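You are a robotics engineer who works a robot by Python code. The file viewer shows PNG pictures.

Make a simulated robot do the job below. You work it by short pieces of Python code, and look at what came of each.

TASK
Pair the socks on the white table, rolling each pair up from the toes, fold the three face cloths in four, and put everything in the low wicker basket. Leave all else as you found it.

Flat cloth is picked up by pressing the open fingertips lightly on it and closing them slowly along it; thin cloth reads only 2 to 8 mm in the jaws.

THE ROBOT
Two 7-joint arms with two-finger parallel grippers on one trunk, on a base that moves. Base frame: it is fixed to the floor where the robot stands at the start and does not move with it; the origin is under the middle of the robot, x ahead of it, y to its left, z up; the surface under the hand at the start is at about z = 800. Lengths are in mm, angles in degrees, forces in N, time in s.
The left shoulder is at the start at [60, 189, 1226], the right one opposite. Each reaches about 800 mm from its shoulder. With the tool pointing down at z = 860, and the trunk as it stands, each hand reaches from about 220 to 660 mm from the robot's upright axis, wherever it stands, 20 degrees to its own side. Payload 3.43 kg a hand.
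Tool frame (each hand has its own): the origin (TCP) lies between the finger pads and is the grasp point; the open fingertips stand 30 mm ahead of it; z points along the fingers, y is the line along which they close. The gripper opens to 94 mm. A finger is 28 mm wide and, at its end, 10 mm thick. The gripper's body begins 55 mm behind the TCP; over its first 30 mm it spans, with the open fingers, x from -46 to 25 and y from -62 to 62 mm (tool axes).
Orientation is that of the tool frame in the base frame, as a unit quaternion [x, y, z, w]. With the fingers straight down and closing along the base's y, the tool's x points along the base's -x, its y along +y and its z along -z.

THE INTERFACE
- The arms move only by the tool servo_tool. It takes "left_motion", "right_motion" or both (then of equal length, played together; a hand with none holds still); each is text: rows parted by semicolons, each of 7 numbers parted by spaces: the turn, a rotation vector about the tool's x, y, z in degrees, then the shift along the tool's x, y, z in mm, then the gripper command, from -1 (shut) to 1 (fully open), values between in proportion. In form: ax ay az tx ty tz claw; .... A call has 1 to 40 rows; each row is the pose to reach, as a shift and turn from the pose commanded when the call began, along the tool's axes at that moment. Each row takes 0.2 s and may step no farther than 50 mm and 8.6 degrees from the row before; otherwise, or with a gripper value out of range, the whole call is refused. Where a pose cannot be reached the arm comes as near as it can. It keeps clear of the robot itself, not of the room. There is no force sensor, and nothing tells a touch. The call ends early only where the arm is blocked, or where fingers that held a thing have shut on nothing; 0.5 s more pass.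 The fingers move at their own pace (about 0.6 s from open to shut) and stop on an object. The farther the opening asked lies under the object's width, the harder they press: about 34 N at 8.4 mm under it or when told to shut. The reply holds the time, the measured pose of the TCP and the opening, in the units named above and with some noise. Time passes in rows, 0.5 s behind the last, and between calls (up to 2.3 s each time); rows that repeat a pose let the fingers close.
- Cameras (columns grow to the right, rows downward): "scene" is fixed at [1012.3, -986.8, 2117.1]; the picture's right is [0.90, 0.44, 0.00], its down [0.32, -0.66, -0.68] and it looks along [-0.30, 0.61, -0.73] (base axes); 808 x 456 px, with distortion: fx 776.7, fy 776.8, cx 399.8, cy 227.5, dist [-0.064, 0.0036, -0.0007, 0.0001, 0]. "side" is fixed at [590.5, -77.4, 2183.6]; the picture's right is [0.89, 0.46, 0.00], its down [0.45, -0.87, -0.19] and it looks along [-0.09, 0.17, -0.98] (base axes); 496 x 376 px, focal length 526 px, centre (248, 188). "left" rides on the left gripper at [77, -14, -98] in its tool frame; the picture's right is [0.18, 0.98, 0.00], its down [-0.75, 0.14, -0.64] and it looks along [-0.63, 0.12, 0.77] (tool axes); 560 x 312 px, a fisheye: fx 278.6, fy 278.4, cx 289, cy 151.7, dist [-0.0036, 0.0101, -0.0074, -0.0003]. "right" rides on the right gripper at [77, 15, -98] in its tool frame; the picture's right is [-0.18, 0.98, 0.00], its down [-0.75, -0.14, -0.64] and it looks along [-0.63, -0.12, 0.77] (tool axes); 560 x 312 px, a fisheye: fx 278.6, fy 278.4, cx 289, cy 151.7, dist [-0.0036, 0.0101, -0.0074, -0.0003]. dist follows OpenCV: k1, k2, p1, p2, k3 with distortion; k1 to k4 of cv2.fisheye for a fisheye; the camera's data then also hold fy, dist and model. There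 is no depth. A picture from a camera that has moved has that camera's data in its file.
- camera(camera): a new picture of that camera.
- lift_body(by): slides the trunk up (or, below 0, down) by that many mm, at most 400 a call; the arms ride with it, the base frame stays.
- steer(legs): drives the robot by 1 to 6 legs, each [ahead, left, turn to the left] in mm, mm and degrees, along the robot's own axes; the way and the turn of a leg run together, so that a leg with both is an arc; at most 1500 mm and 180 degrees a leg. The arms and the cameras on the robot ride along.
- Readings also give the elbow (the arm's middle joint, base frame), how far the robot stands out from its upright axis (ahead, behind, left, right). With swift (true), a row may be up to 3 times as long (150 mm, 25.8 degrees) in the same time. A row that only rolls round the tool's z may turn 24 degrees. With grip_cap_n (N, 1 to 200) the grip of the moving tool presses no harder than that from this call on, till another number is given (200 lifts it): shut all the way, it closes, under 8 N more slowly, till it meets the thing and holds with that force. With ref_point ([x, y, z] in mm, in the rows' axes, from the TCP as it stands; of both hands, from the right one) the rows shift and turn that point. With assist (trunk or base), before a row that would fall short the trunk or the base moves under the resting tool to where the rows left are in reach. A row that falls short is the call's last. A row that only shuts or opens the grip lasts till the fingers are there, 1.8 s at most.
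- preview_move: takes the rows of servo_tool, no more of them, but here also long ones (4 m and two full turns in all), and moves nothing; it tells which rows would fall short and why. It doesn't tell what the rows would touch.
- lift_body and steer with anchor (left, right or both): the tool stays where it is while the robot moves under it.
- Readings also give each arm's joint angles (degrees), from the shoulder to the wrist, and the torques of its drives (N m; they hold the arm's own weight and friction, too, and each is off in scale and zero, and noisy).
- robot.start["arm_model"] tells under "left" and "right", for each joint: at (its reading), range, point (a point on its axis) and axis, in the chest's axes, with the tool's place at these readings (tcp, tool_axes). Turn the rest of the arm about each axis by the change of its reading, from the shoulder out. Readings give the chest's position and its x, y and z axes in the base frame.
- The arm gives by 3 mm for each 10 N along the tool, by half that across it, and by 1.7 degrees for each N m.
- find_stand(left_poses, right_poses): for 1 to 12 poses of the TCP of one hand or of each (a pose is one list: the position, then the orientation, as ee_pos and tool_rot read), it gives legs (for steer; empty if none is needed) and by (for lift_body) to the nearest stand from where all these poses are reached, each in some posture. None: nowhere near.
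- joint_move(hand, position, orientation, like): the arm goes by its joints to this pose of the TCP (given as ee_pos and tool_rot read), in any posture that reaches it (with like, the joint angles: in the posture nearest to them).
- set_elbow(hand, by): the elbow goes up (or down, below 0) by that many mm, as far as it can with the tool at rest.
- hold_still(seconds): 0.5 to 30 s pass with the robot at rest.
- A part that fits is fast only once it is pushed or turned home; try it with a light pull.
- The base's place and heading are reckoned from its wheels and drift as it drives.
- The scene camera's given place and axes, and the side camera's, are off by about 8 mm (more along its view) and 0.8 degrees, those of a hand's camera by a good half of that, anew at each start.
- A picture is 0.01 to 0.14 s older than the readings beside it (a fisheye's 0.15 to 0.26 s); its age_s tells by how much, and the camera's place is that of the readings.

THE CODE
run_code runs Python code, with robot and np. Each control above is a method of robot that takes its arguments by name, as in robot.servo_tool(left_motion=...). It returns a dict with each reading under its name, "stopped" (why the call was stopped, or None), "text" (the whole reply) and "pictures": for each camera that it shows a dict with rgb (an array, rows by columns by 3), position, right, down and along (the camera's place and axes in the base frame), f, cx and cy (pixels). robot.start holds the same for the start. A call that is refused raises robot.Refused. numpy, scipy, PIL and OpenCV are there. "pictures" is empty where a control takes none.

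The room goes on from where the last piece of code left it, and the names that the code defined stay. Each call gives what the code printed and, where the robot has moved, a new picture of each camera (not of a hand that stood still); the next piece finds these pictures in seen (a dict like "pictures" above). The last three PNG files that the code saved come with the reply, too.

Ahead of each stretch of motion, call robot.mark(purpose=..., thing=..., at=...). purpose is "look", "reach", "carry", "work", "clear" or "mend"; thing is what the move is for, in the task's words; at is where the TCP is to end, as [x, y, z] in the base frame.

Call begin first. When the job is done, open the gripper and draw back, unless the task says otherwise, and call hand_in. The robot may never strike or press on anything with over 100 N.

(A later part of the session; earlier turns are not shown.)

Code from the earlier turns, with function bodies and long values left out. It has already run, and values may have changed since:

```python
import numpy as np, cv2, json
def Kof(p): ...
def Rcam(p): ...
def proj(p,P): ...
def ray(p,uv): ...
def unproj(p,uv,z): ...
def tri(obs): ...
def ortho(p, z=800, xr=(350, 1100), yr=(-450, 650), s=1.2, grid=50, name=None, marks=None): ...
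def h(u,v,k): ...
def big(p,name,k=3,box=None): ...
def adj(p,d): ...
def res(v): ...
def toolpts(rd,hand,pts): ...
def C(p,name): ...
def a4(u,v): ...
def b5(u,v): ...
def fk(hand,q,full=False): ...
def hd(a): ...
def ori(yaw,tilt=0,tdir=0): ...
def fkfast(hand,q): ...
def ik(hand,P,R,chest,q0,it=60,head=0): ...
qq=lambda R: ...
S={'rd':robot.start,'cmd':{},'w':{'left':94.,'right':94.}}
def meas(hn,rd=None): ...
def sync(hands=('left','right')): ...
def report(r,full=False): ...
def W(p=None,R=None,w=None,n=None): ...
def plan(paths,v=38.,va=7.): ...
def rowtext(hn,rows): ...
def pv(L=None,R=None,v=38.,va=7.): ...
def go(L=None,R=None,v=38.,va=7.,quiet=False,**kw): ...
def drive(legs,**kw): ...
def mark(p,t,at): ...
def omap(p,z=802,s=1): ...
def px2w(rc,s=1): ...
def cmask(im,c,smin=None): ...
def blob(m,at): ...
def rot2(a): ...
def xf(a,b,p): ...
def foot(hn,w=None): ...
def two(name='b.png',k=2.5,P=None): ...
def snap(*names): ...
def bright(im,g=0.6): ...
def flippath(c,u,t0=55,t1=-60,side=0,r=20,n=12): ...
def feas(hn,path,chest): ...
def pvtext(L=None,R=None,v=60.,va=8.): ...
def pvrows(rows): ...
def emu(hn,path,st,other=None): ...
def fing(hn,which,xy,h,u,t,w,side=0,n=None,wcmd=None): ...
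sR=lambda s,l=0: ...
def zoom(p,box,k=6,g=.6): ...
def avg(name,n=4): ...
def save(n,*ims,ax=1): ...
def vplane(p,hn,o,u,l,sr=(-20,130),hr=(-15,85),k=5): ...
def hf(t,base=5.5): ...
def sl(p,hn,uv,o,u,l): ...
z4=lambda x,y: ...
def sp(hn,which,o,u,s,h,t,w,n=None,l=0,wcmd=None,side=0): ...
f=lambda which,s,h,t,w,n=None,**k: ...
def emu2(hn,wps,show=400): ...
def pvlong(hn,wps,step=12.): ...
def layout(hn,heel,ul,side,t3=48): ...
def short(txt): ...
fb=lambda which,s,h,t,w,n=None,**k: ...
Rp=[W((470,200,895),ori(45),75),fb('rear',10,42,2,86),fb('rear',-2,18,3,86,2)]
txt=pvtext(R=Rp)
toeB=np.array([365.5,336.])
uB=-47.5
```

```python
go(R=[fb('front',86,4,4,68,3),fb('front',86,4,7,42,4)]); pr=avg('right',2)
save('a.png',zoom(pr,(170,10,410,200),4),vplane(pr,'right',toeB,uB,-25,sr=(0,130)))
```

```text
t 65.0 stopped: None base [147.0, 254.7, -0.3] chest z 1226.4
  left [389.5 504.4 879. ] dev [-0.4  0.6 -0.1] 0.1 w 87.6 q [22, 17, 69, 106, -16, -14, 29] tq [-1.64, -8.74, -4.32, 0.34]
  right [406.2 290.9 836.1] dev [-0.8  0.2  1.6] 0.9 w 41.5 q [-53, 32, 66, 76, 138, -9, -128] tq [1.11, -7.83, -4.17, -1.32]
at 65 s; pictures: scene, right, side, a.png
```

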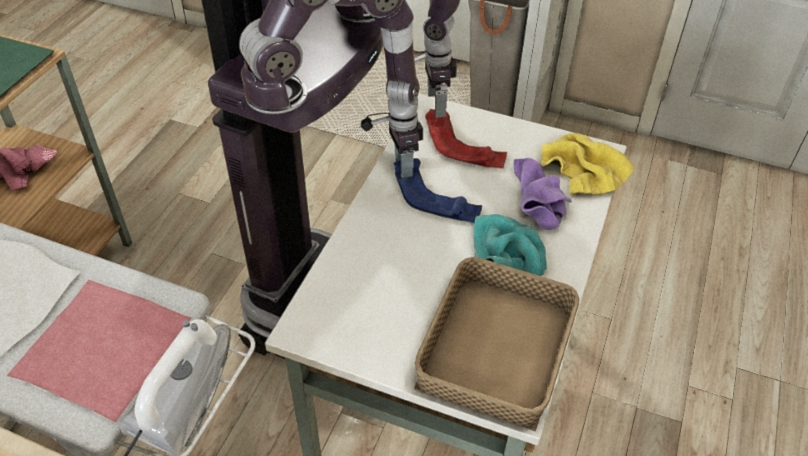

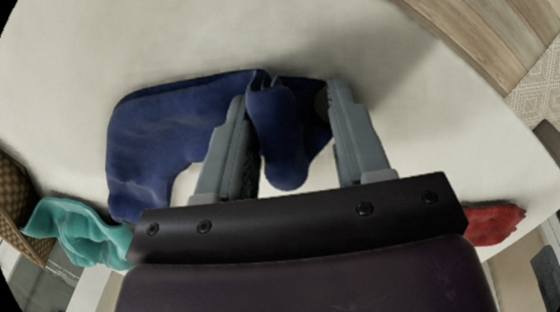

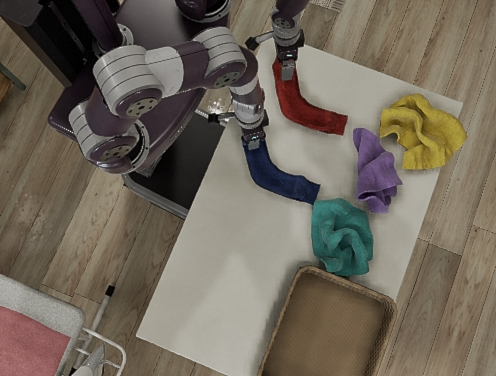

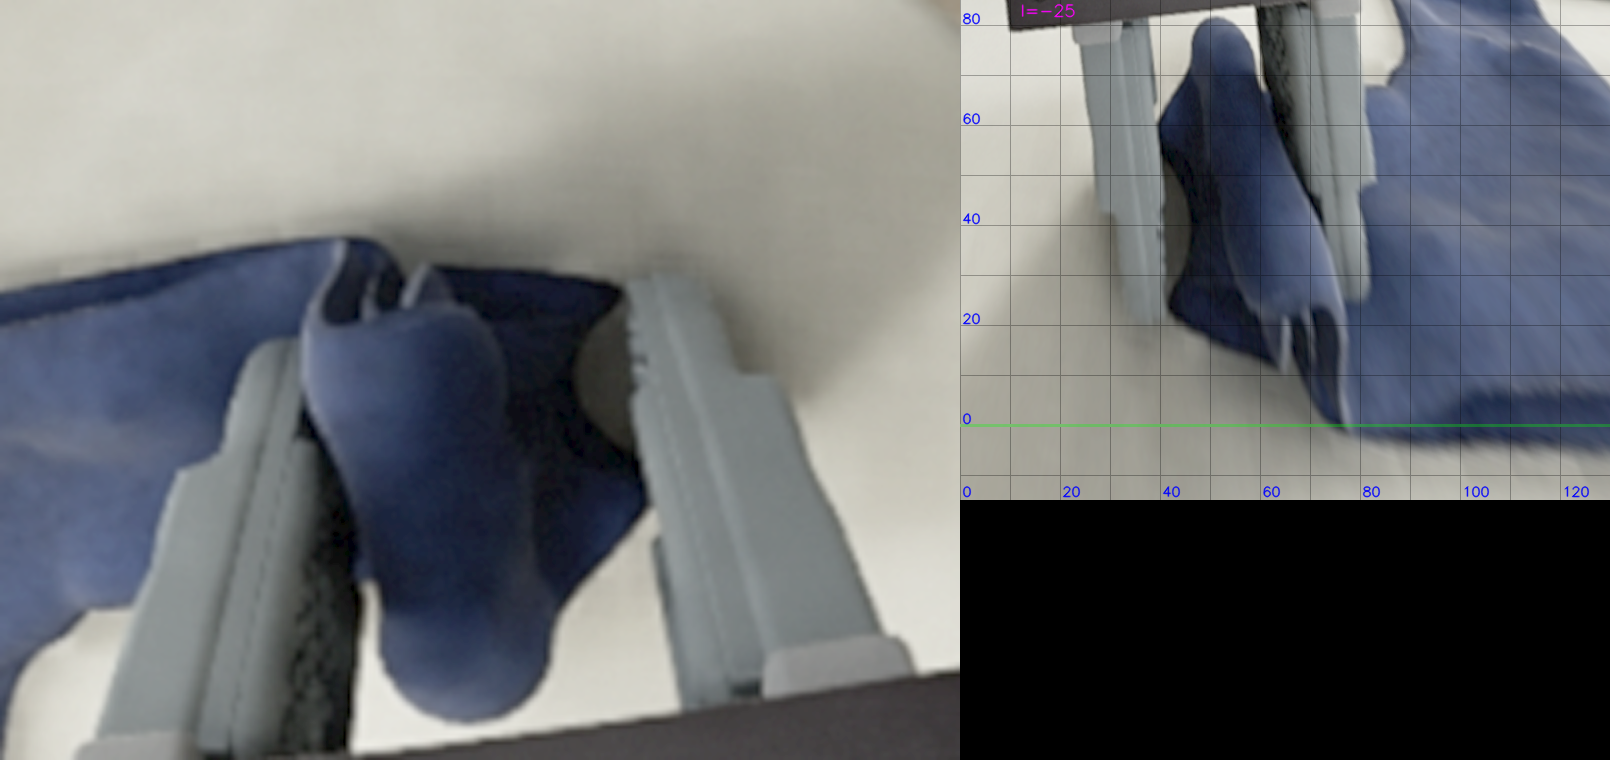

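```python
go(R=[fb('front',86,4,8,22,3),fb('front',86,4,8,7,3,wcmd=0),W(n=2)]); pr0=avg('right',2)
sync(['right'])
Rp=[W((440,262,885),ori(42)),W((490,190,1000)),W((500,90,1090))]
txt=pvtext(R=Rp); print(txt)
if 'every row' in txt:
    mark('carry','blue socks',[445,0,840])
    go(R=Rp,v=30)
pr=avg('right',2)
save('a.png',zoom(pr0,(170,10,410,200),3.4),zoom(pr,(170,10,410,200),3.4))
save('b.png',zoom(avg('scene'),(330,60,530,260),4),zoom(avg('left'),(0,0,280,200),3))
```

```text
t 67.7 stopped: None base [147.0, 254.6, -0.3] chest z 1226.3
  left [389.9 504.3 879. ] dev [ 0.   0.5 -0.1] 0.1 w 87.6 q [22, 17, 69, 106, -16, -14, 29] tq [-1.76, -8.27, -5.11, 0.34]
  right [418.2 279.8 836.3] dev [-0.2  1.6 -0.2] 0.6 w 8.1 q [-51, 30, 70, 73, 133, -11, -126] tq [0.56, -10.21, -5.61, -2.02]
(10 rows) every row is in reach
t 72.6 stopped: stopped in row 12 (right hand): the arm was blocked; the commanded pose is now the measured one base [147.0, 254.6, -0.3] chest z 1257.5
  left [390.  504.2 878.6] dev [ 0.1  0.4 -0.5] 0.1 w 87.6 q [22, 21, 75, 97, -16, -14, 28] tq [-1.38, -8.88, -4.62, 0.32]
  right [ 493.7  175.4 1016.2] dev [ -6.3  85.4 -73.8] 3.4 w 8.1 q [-22, 45, -13, 140, 154, -6, -174] tq [0.43, -11.32, -4.92, -1.87]
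t: 72.6
left_ee_pos: [390.0, 504.2, 878.6]
left_tool_rot: [-0.301, 0.953, -0.033, 0.011]
left_width: 87.6
left_joint angles: [22.0, 20.8, 75.2, 96.9, -15.5, -14.4, 28.4]
left_joint torques: [-1.38, -8.88, -4.62, 0.32, -0.1, -0.09, 0.09]
left_elbow: [403.9, 524.0, 1355.0]
right_ee_pos: [493.7, 175.4, 1016.2]
right_tool_rot: [-0.358, 0.933, -0.021, 0.021]
right_width: 8.1
right_joint angles: [-22.3, 45.1, -12.8, 140.4, 153.6, -5.5, -173.6]
right_joint torques: [0.43, -11.32, -4.92, -1.87, -0.11, 0.17, 0.02]
right_elbow: [417.0, 154.1, 1486.1]
right joints allow a turn about the tool's z of: [350.0, 0.0]
trunk travel left (down, up): [-830.0, 160.0]
robot x, y, heading: [147.0, 254.6, -0.3]
stands out: [390.0, 260.0, 330.0, 270.0]
chest position: [149.5, 258.7, 1257.5]
chest axes: [[1.0, -0.004, -0.0012], [0.004, 1.0, -0.0007], [0.0013, 0.0007, 1.0]]
stopped in row 12 (right hand): the arm was blocked; the commanded pose is now the measured one
Traceback (most recent call last):
  File "code39", line 8, in <module>
    go(R=Rp,v=30)
    ~~^^^^^^^^^^^
  File "code8", line 55, in go
    report(r); sync(list(rows)); raise RuntimeError('stopped: '+str(r['stopped']))
                                 ^^^^^^^^^^^^^^^^^^^^^^^^^^^^^^^^^^^^^^^^^^^^^^^^^
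RuntimeError: stopped: stopped in row 12 (right hand): the arm was blocked; the commanded pose is now the measured one
at 73 s; pictures: scene, right, side
```

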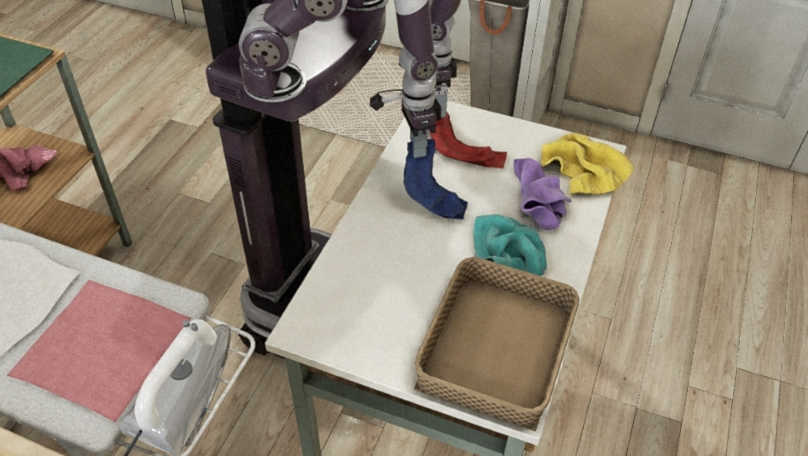

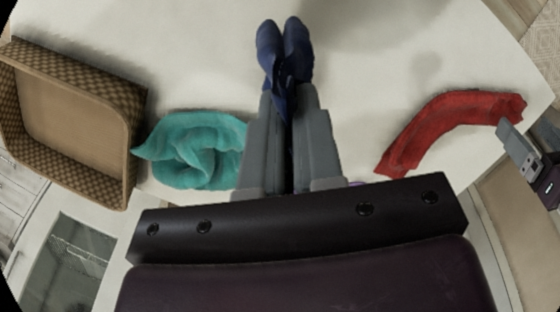

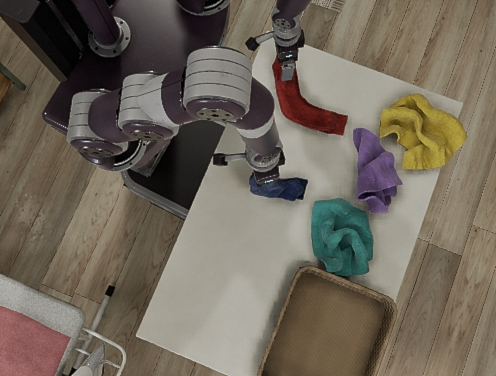

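```python
def jmove(hn,p,R,like):
    r=robot.joint_move(hand=hn,position=[float(x) for x in p],orientation=[float(x) for x in R.as_quat()],like=[float(x) for x in like]); S['rd']=r; sync([hn]); report(r); return r
ch=np.array(S['rd']['chest position'])
q,e=ik('right',(485,125,1005),ori(30),ch,[-12,25,25,110,0,10,-20]); print(q.round(),e)
mark('carry','blue socks',[461,-46,850])
jmove('right',(485,125,1005),ori(30),q)
save('b.png',zoom(avg('scene'),(330,100,530,300),4),zoom(avg('right'),(170,0,410,200),4))
for ul in(55,68):
    for x in(410,425,440):
        print(ul,x,[short(pvlong('right',layout('right',(x,y),ul,1,t3=40))) for y in(-10,25,60)])
```

```text
[-11.  23.  30. 119.  -0.   8. -18.] 0.13131126748611904
Traceback (most recent call last):
  File "code40", line 7, in <module>
    jmove('right',(485,125,1005),ori(30),q)
    ~~~~~^^^^^^^^^^^^^^^^^^^^^^^^^^^^^^^^^^
  File "code40", line 3, in jmove
    r=robot.joint_move(hand=hn,position=[float(x) for x in p],orientation=[float(x) for x in R.as_quat()],like=[float(x) for x in like]); S['rd']=r; sync([hn]); report(r); return r
Refused: it found no way there; nothing moved
at 73 s; pictures: scene, side
```

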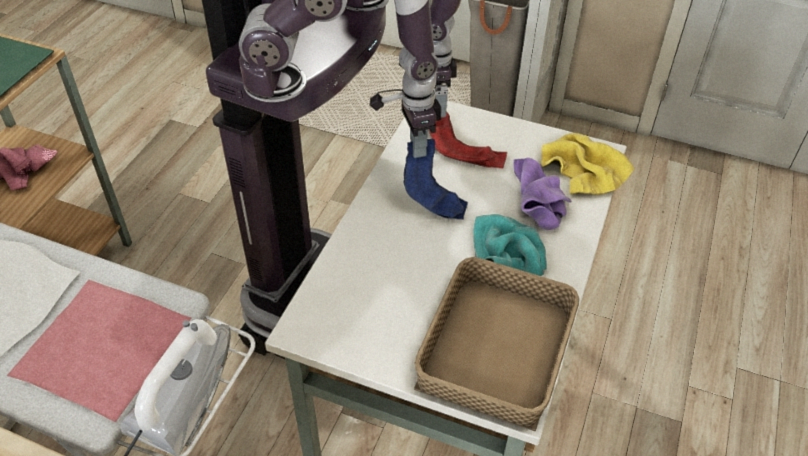

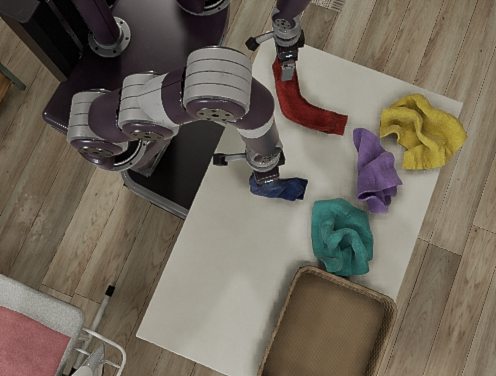

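```python
q=np.array(S['rd']['right_joint angles'])
for j5 in(154,90,45,0,-45,-90):
    qq_=q.copy(); qq_[4]=j5; qq_[5]=-30; z=fk('right',qq_)[1][:,2]; print(j5,'fingers toward',round(np.degrees(np.arctan2(z[1],z[0]))),'tilt',round(np.degrees(np.arccos(-z[2]))))
sync(['right'])
heel=np.array([425.,20]); uf=119
g=lambda u,s,h,t,w=8,n=None,**k: sp('right','mid',heel,u,s,h,t,w,n,side=1,**k)
for name,Rp in{'a':[W((485,130,1000),ori(32,15,-30)),g(uf,-75,25,-25)],'b':[W((485,130,1000),ori(32,15,30)),W((475,50,930),ori(30,20,-30)),g(uf,-75,25,-25)],'c':[W((485,130,1000),ori(32,15,-61)),g(uf,-75,25,-25)]}.items():
    print(name,pvtext(R=Rp+[g(uf,-35,22,-56)],v=30,va=7))
```

```text
154 fingers toward -124 tilt 24
90 fingers toward -55 tilt 31
45 fingers toward -15 tilt 36
0 fingers toward 22 tilt 37
-45 fingers toward 60 tilt 36
-90 fingers toward 100 tilt 31
a (16 rows) right hand would fall short: row 1, 2, 3 (row 1: the arm can't take that pose from this posture; short by 12.0 mm and 4.0 degrees; another posture of the arm reaches the last pose; with assist the robot looks for a place from which the rows are in reach)
b (16 rows) every row is in reach
c (16 rows) every row is in reach
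at 73 s; pictures: scene, side
```

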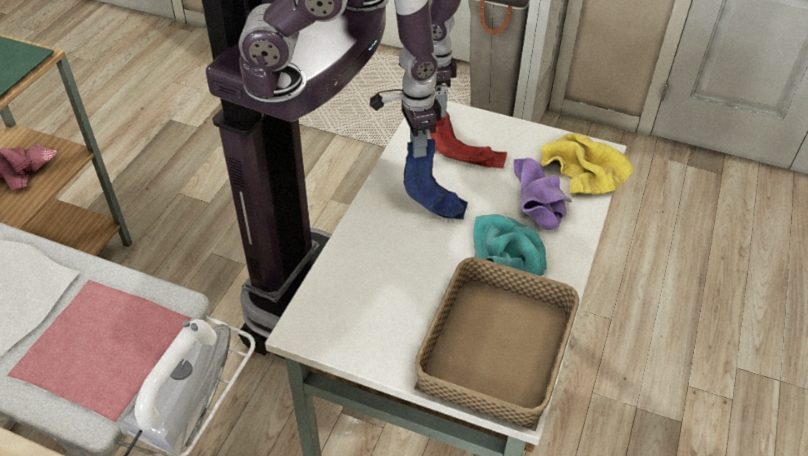

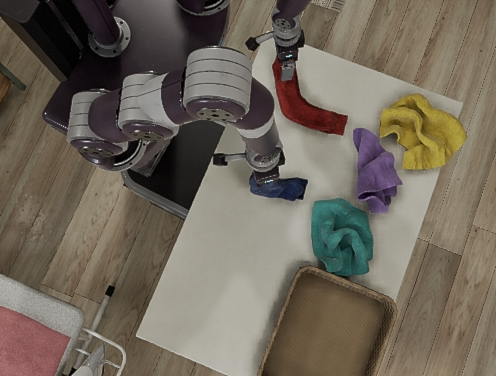

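```python
Rp=[W((487,130,1005),ori(32,15,-61),0),g(uf,-80,35,-25,wcmd=0)]
mark('work','blue socks',Rp[-1]['p'])
go(R=Rp,v=24); pr=avg('right',2)
save('a.png',zoom(pr,(0,0,560,230),3))
save('b.png',zoom(avg('scene'),(310,130,510,330),4),zoom(avg('side'),(160,130,340,310),4.4))
```

```text
t 76.3 stopped: None base [147.0, 254.6, -0.3] chest z 1236.4
  left [390.1 503.7 878.8] dev [ 0.2 -0.1 -0.3] 0.0 w 87.6 q [22, 19, 70, 104, -16, -14, 28] tq [-1.27, -8.8, -4.82, 0.53]
  right [456.9 -39.  865.2] dev [-0.7 -0.1 -0.3] 0.2 w 7.8 q [9, 48, 39, 115, 30, -42, -64] tq [0.51, -10.77, -4.25, 0.68]
at 77 s; pictures: scene, right, side, a.png, b.png
```

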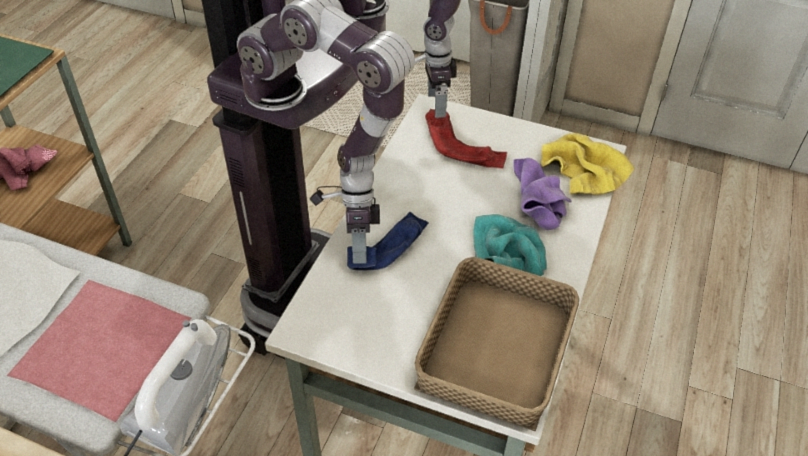

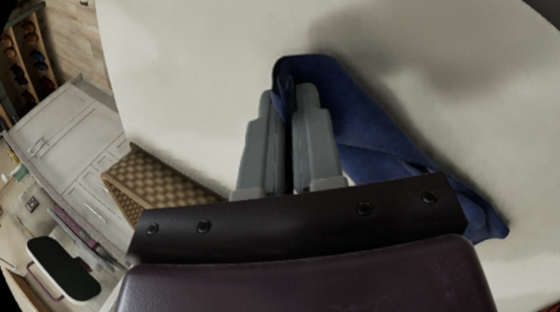

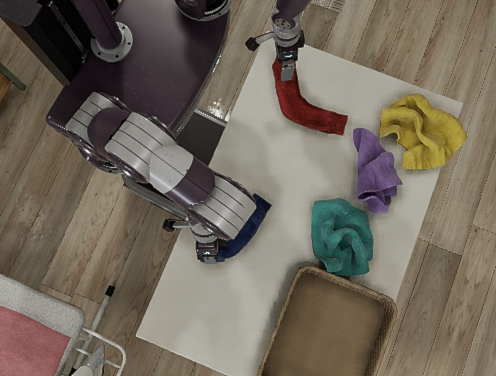

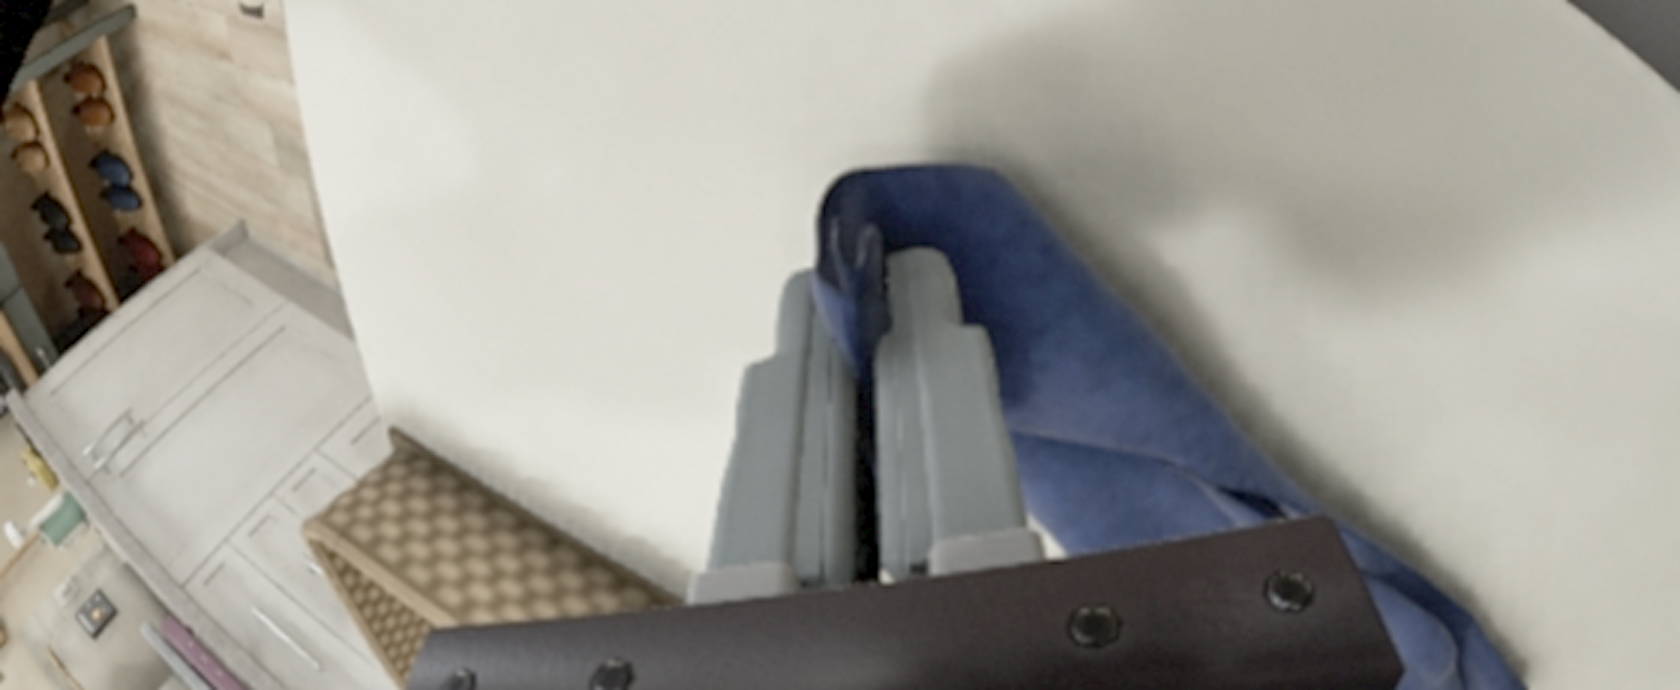

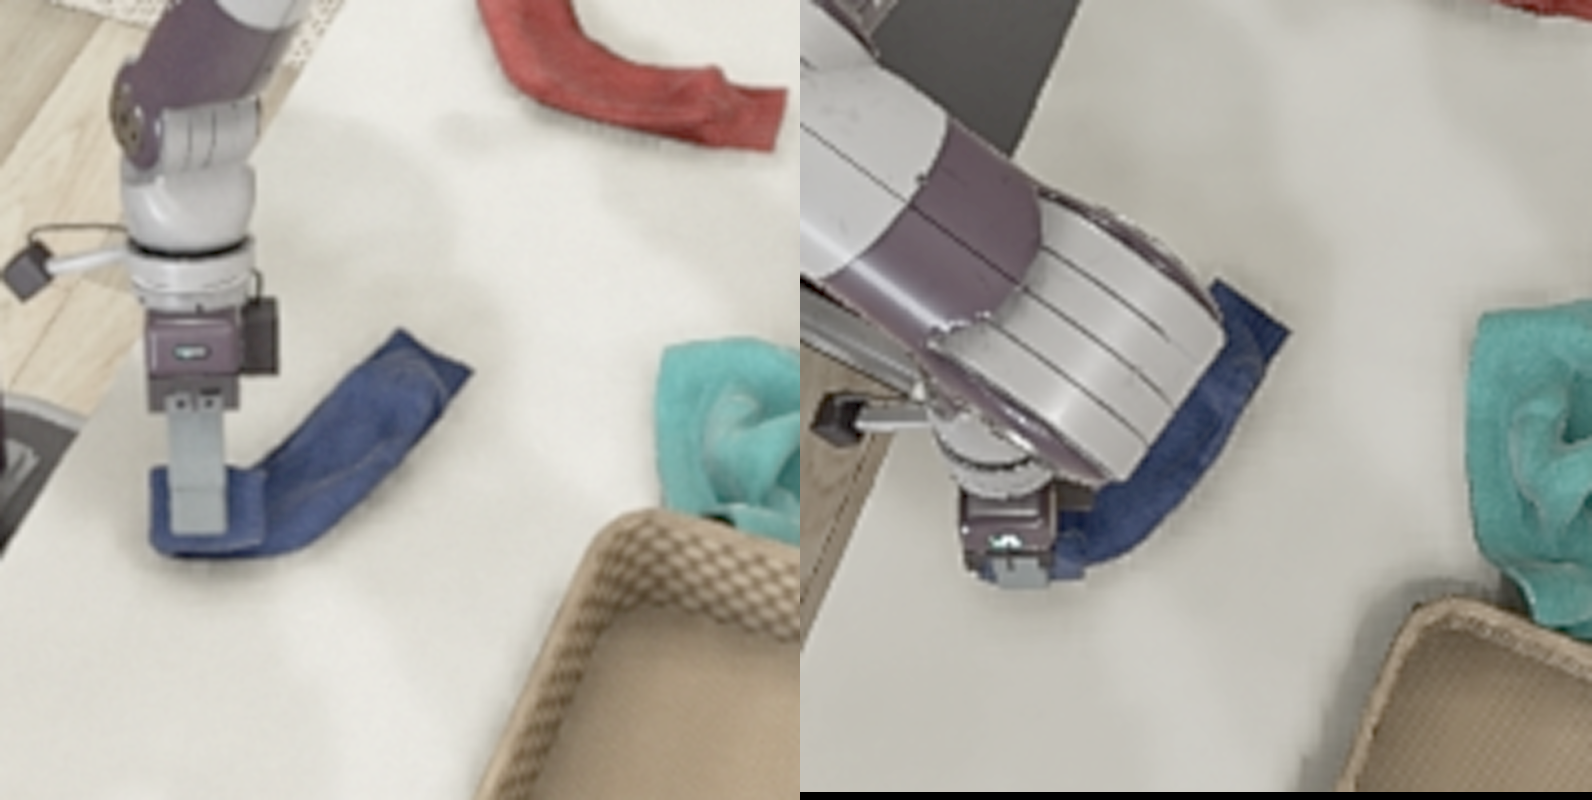

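```python
ps=C(avg('scene'),'scene'); pd=C(avg('side'),'side')
kw=dict(xr=(380,600),yr=(-90,190),s=2.8)
save('a.png',bright(ortho(ps,z=805,**kw),.5),bright(ortho(pr,z=808,**kw),.5))
save('b.png',bright(ortho(pd,z=805,**kw),.5),zoom(pr,(250,40,530,250),3.2,.45))
save('c.png',zoom(avg('left'),(0,0,200,200),4))
```

```text
at 77 s; pictures: a.png, b.png, c.png
```

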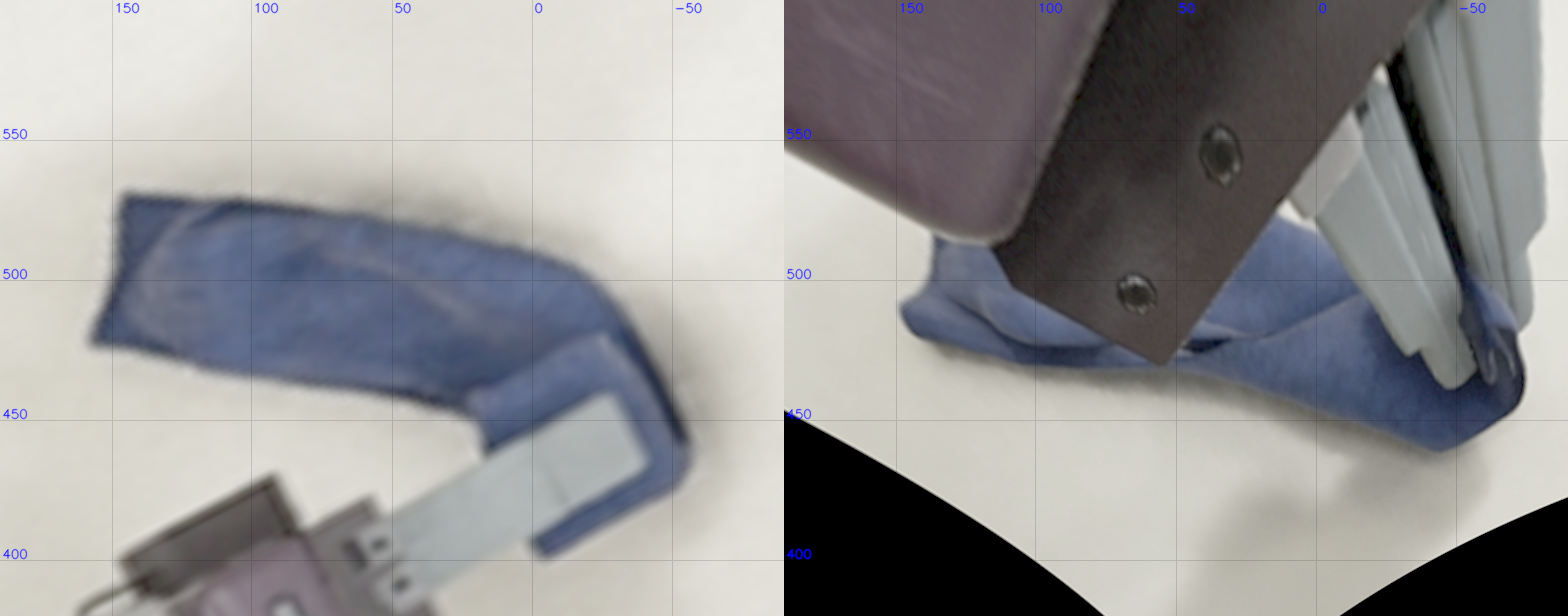

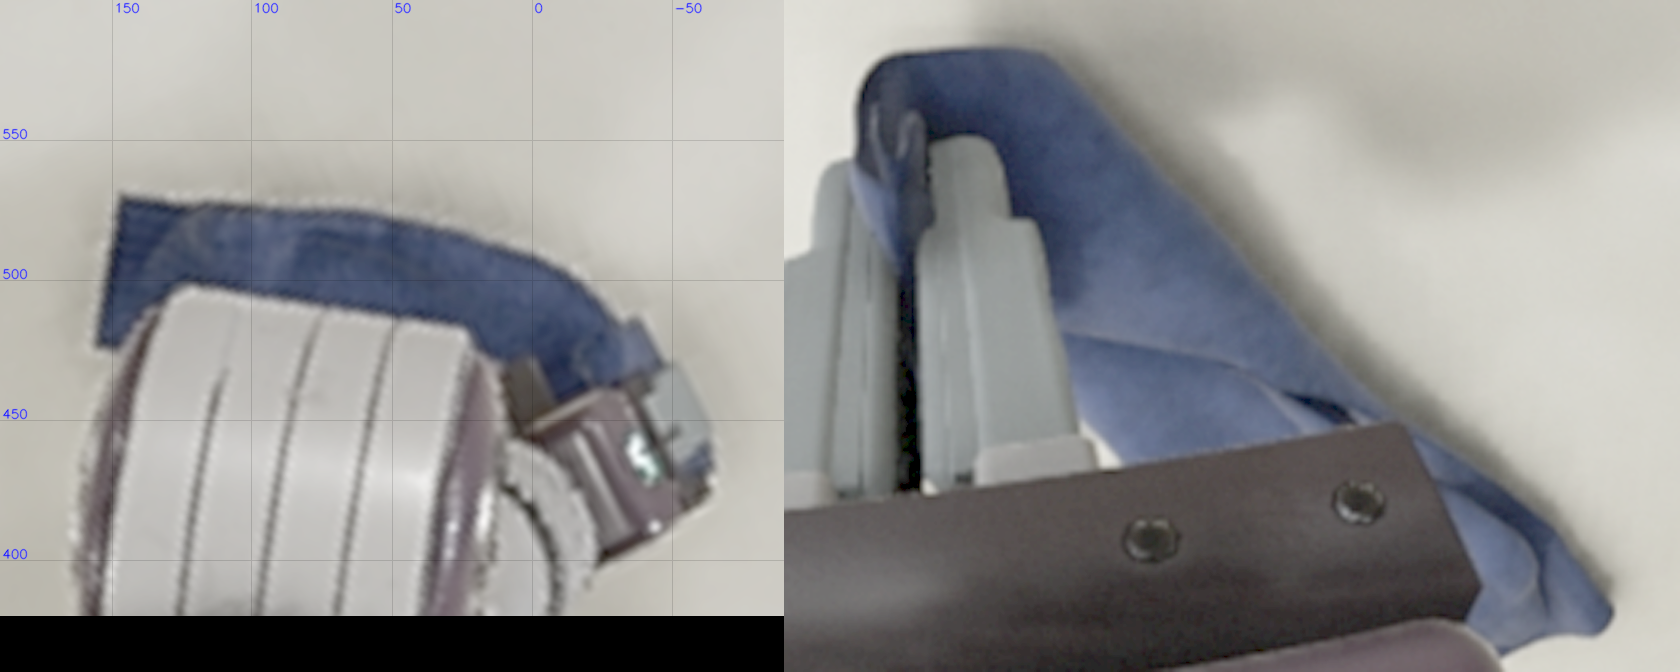

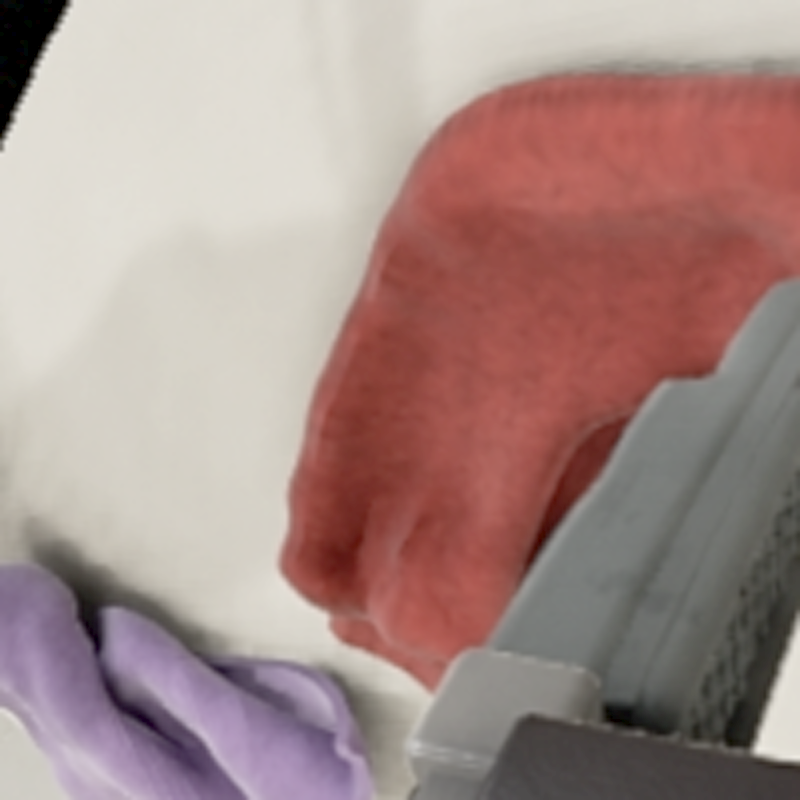

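```python
Rp=[W((470,20,980),ori(29,18,-61),0),W((468,105,1095),ori(29,15,-61))]
txt=pvtext(R=Rp,v=30,va=7); print(txt)
if 'every row' in txt:
    mark('mend','blue socks',Rp[-1]['p'])
    go(R=Rp,v=30); pr=avg('right',2)
    save('b.png',zoom(avg('scene'),(310,70,510,290),4),zoom(pr,(170,0,410,220),4))
```

```text
(10 rows) every row is in reach
t 79.8 stopped: None base [147.0, 254.7, -0.3] chest z 1236.3
  left [390.  503.9 878.7] dev [ 0.1  0.1 -0.4] 0.0 w 87.6 q [22, 19, 70, 104, -16, -14, 28] tq [-1.44, -8.9, -4.79, 0.42]
  right [ 467.1  104.7 1094.3] dev [-0.9 -0.3 -0.7] 0.1 w 7.8 q [-20, 20, -8, 148, 139, -23, -152] tq [0.07, -7.09, -4.17, -2.79]
at 80 s; pictures: scene, right, side, b.png
```

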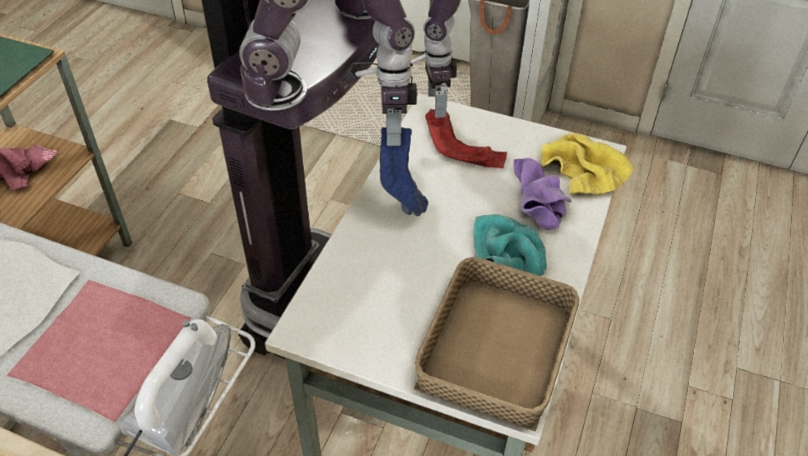

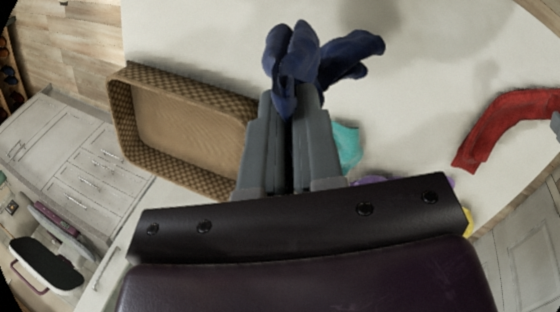

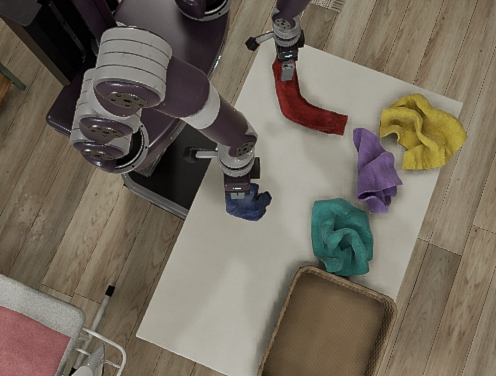

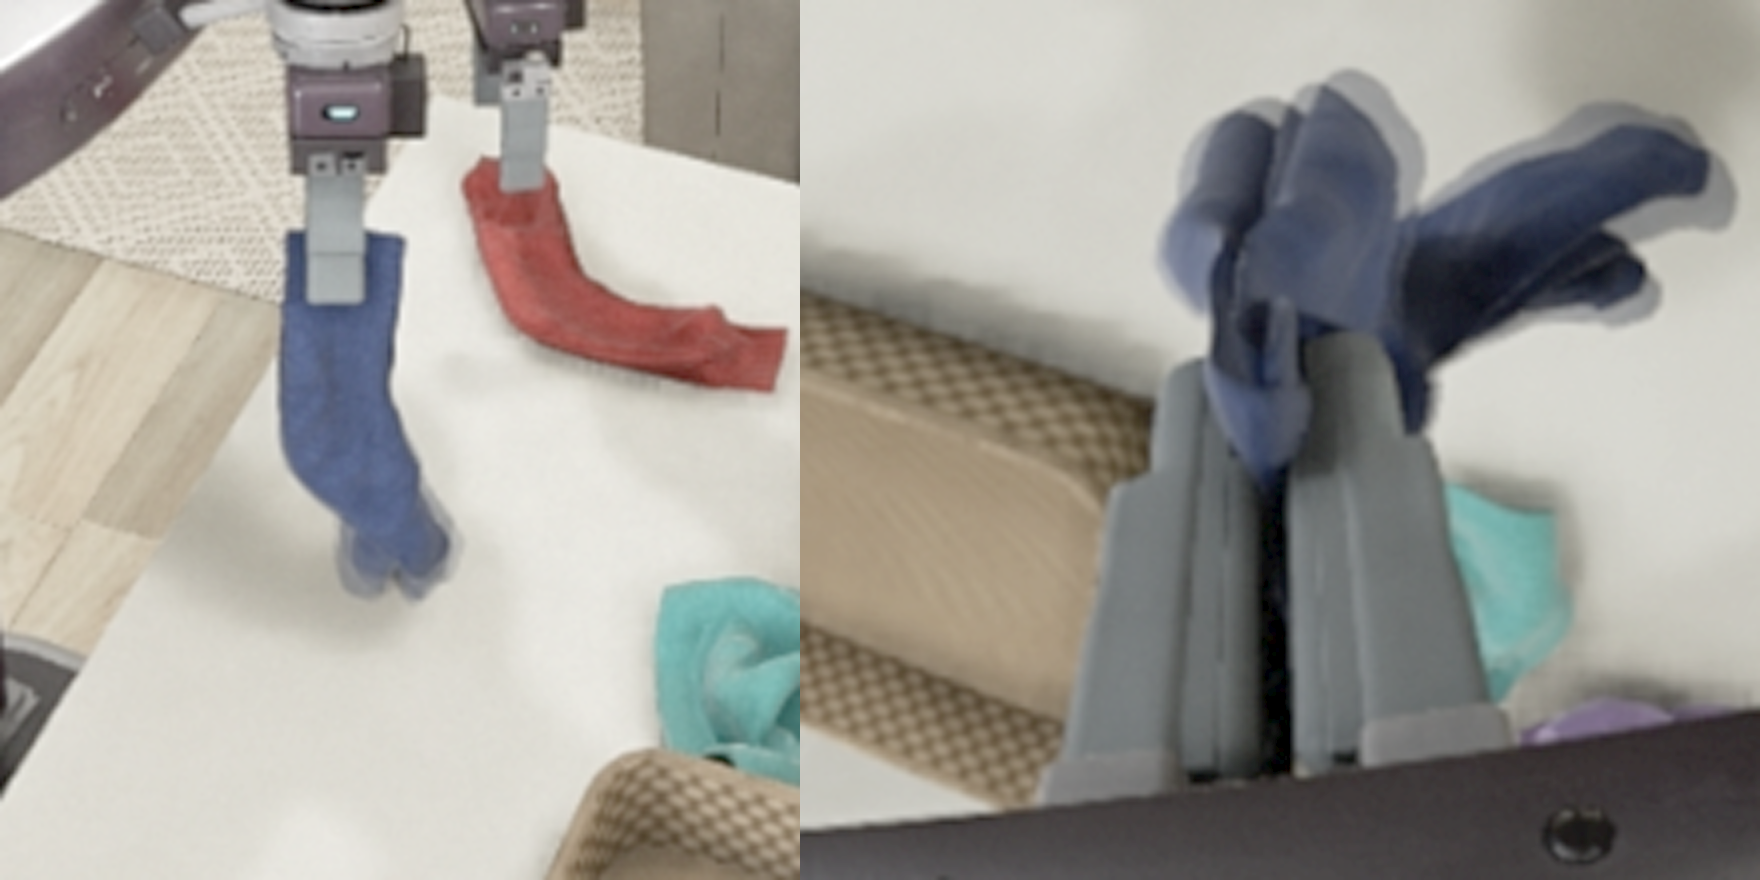

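```python
P4=snap()
save('a.png',zoom(P4['scene'],(360,110,460,240),6,.45),zoom(P4['side'],(205,160,295,240),8,.45))
save('b.png',zoom(P4['right'],(230,0,410,140),5,.45),zoom(P4['left'],(0,0,140,140),5,.45))
```

```text
at 82 s; pictures: a.png, b.png
```

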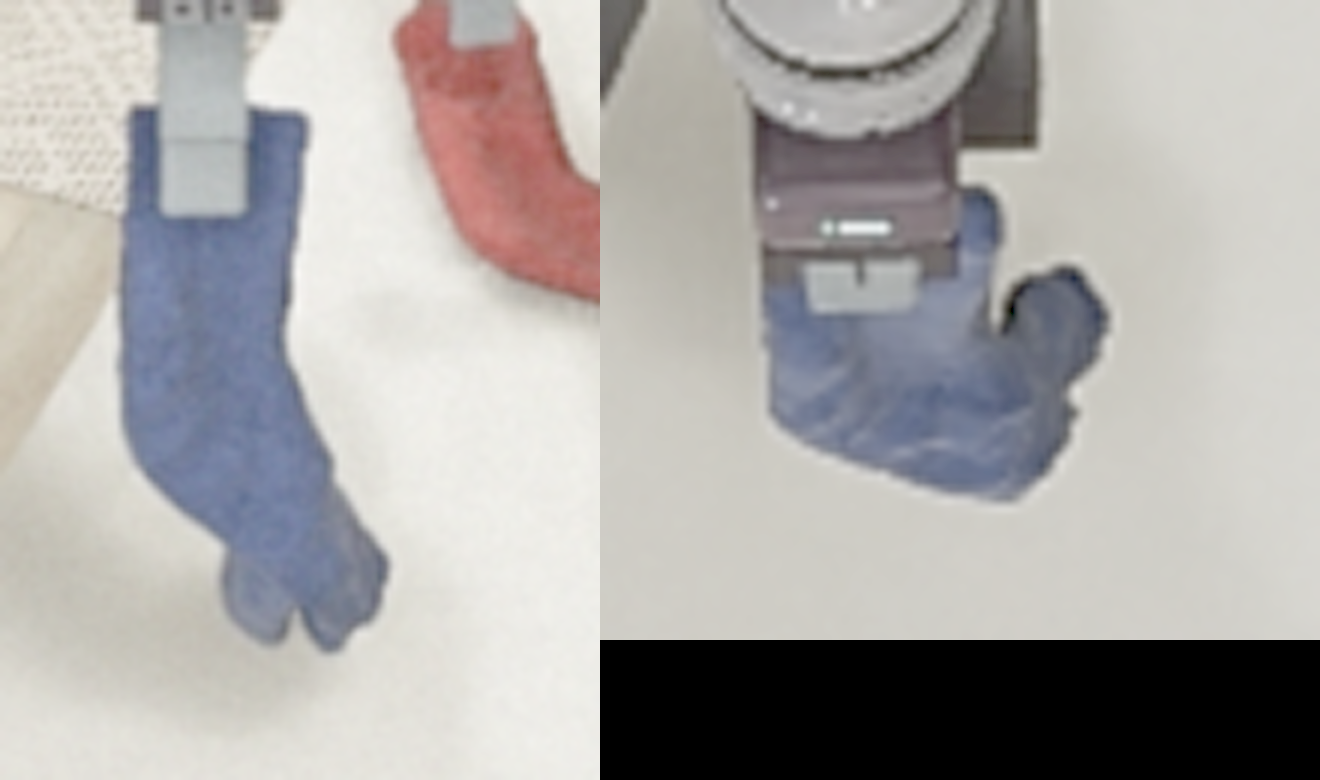

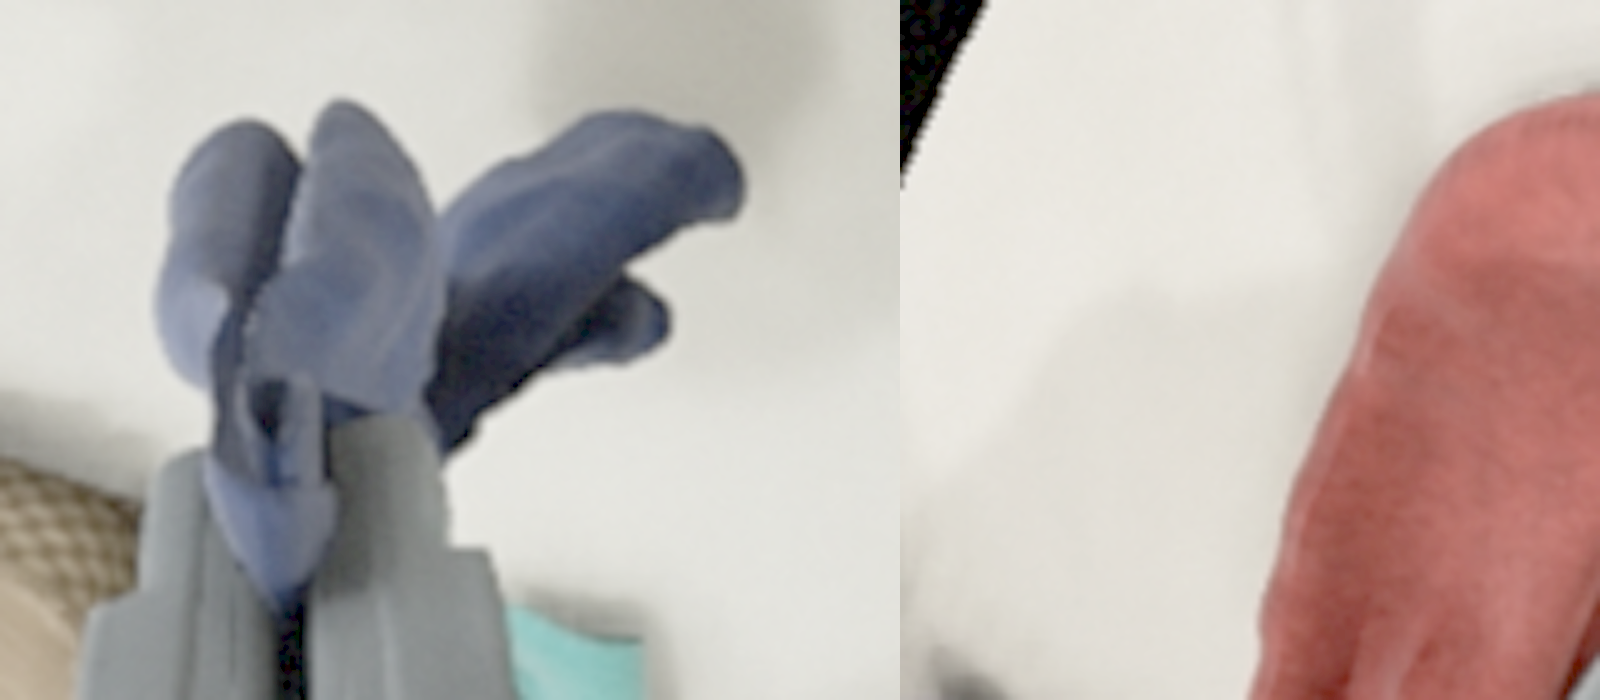

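```python
Rp=[W((478,135,1075),ori(-22,12,-61),0),W((560,95,985),ori(-15,12,-61)),W((565,10,925),ori(5,16,-61)),W((520,-50,885),ori(22,22,-61)),g(uf,-85,35,-25,wcmd=0)]
txt=pvtext(R=Rp,v=26,va=7); print(txt)
if 'every row' in txt:
    mark('mend','blue socks',Rp[-1]['p'])
    go(R=Rp,v=26); P4=snap()
    kw=dict(xr=(350,620),yr=(-100,190),s=2.6)
    save('a.png',bright(ortho(C(P4['scene'],'scene'),z=805,**kw),.5),bright(ortho(C(P4['side'],'side'),z=805,**kw),.5))
    save('b.png',zoom(P4['right'],(140,0,560,250),3.4,.45))
```

```text
(25 rows) every row is in reach
t 88.2 stopped: None base [147.0, 254.6, -0.3] chest z 1233.6
  left [390.1 503.6 878.8] dev [ 0.2 -0.2 -0.3] 0.0 w 87.6 q [22, 18, 70, 104, -16, -14, 29] tq [-1.27, -8.9, -4.58, 0.61]
  right [459.1 -43.5 865.1] dev [-1.  -0.2 -0.4] 0.1 w 7.8 q [10, 39, 52, 106, 32, -38, -68] tq [0.08, -10.16, -4.24, 0.07]
at 88 s; pictures: scene, right, side, a.png, b.png
```

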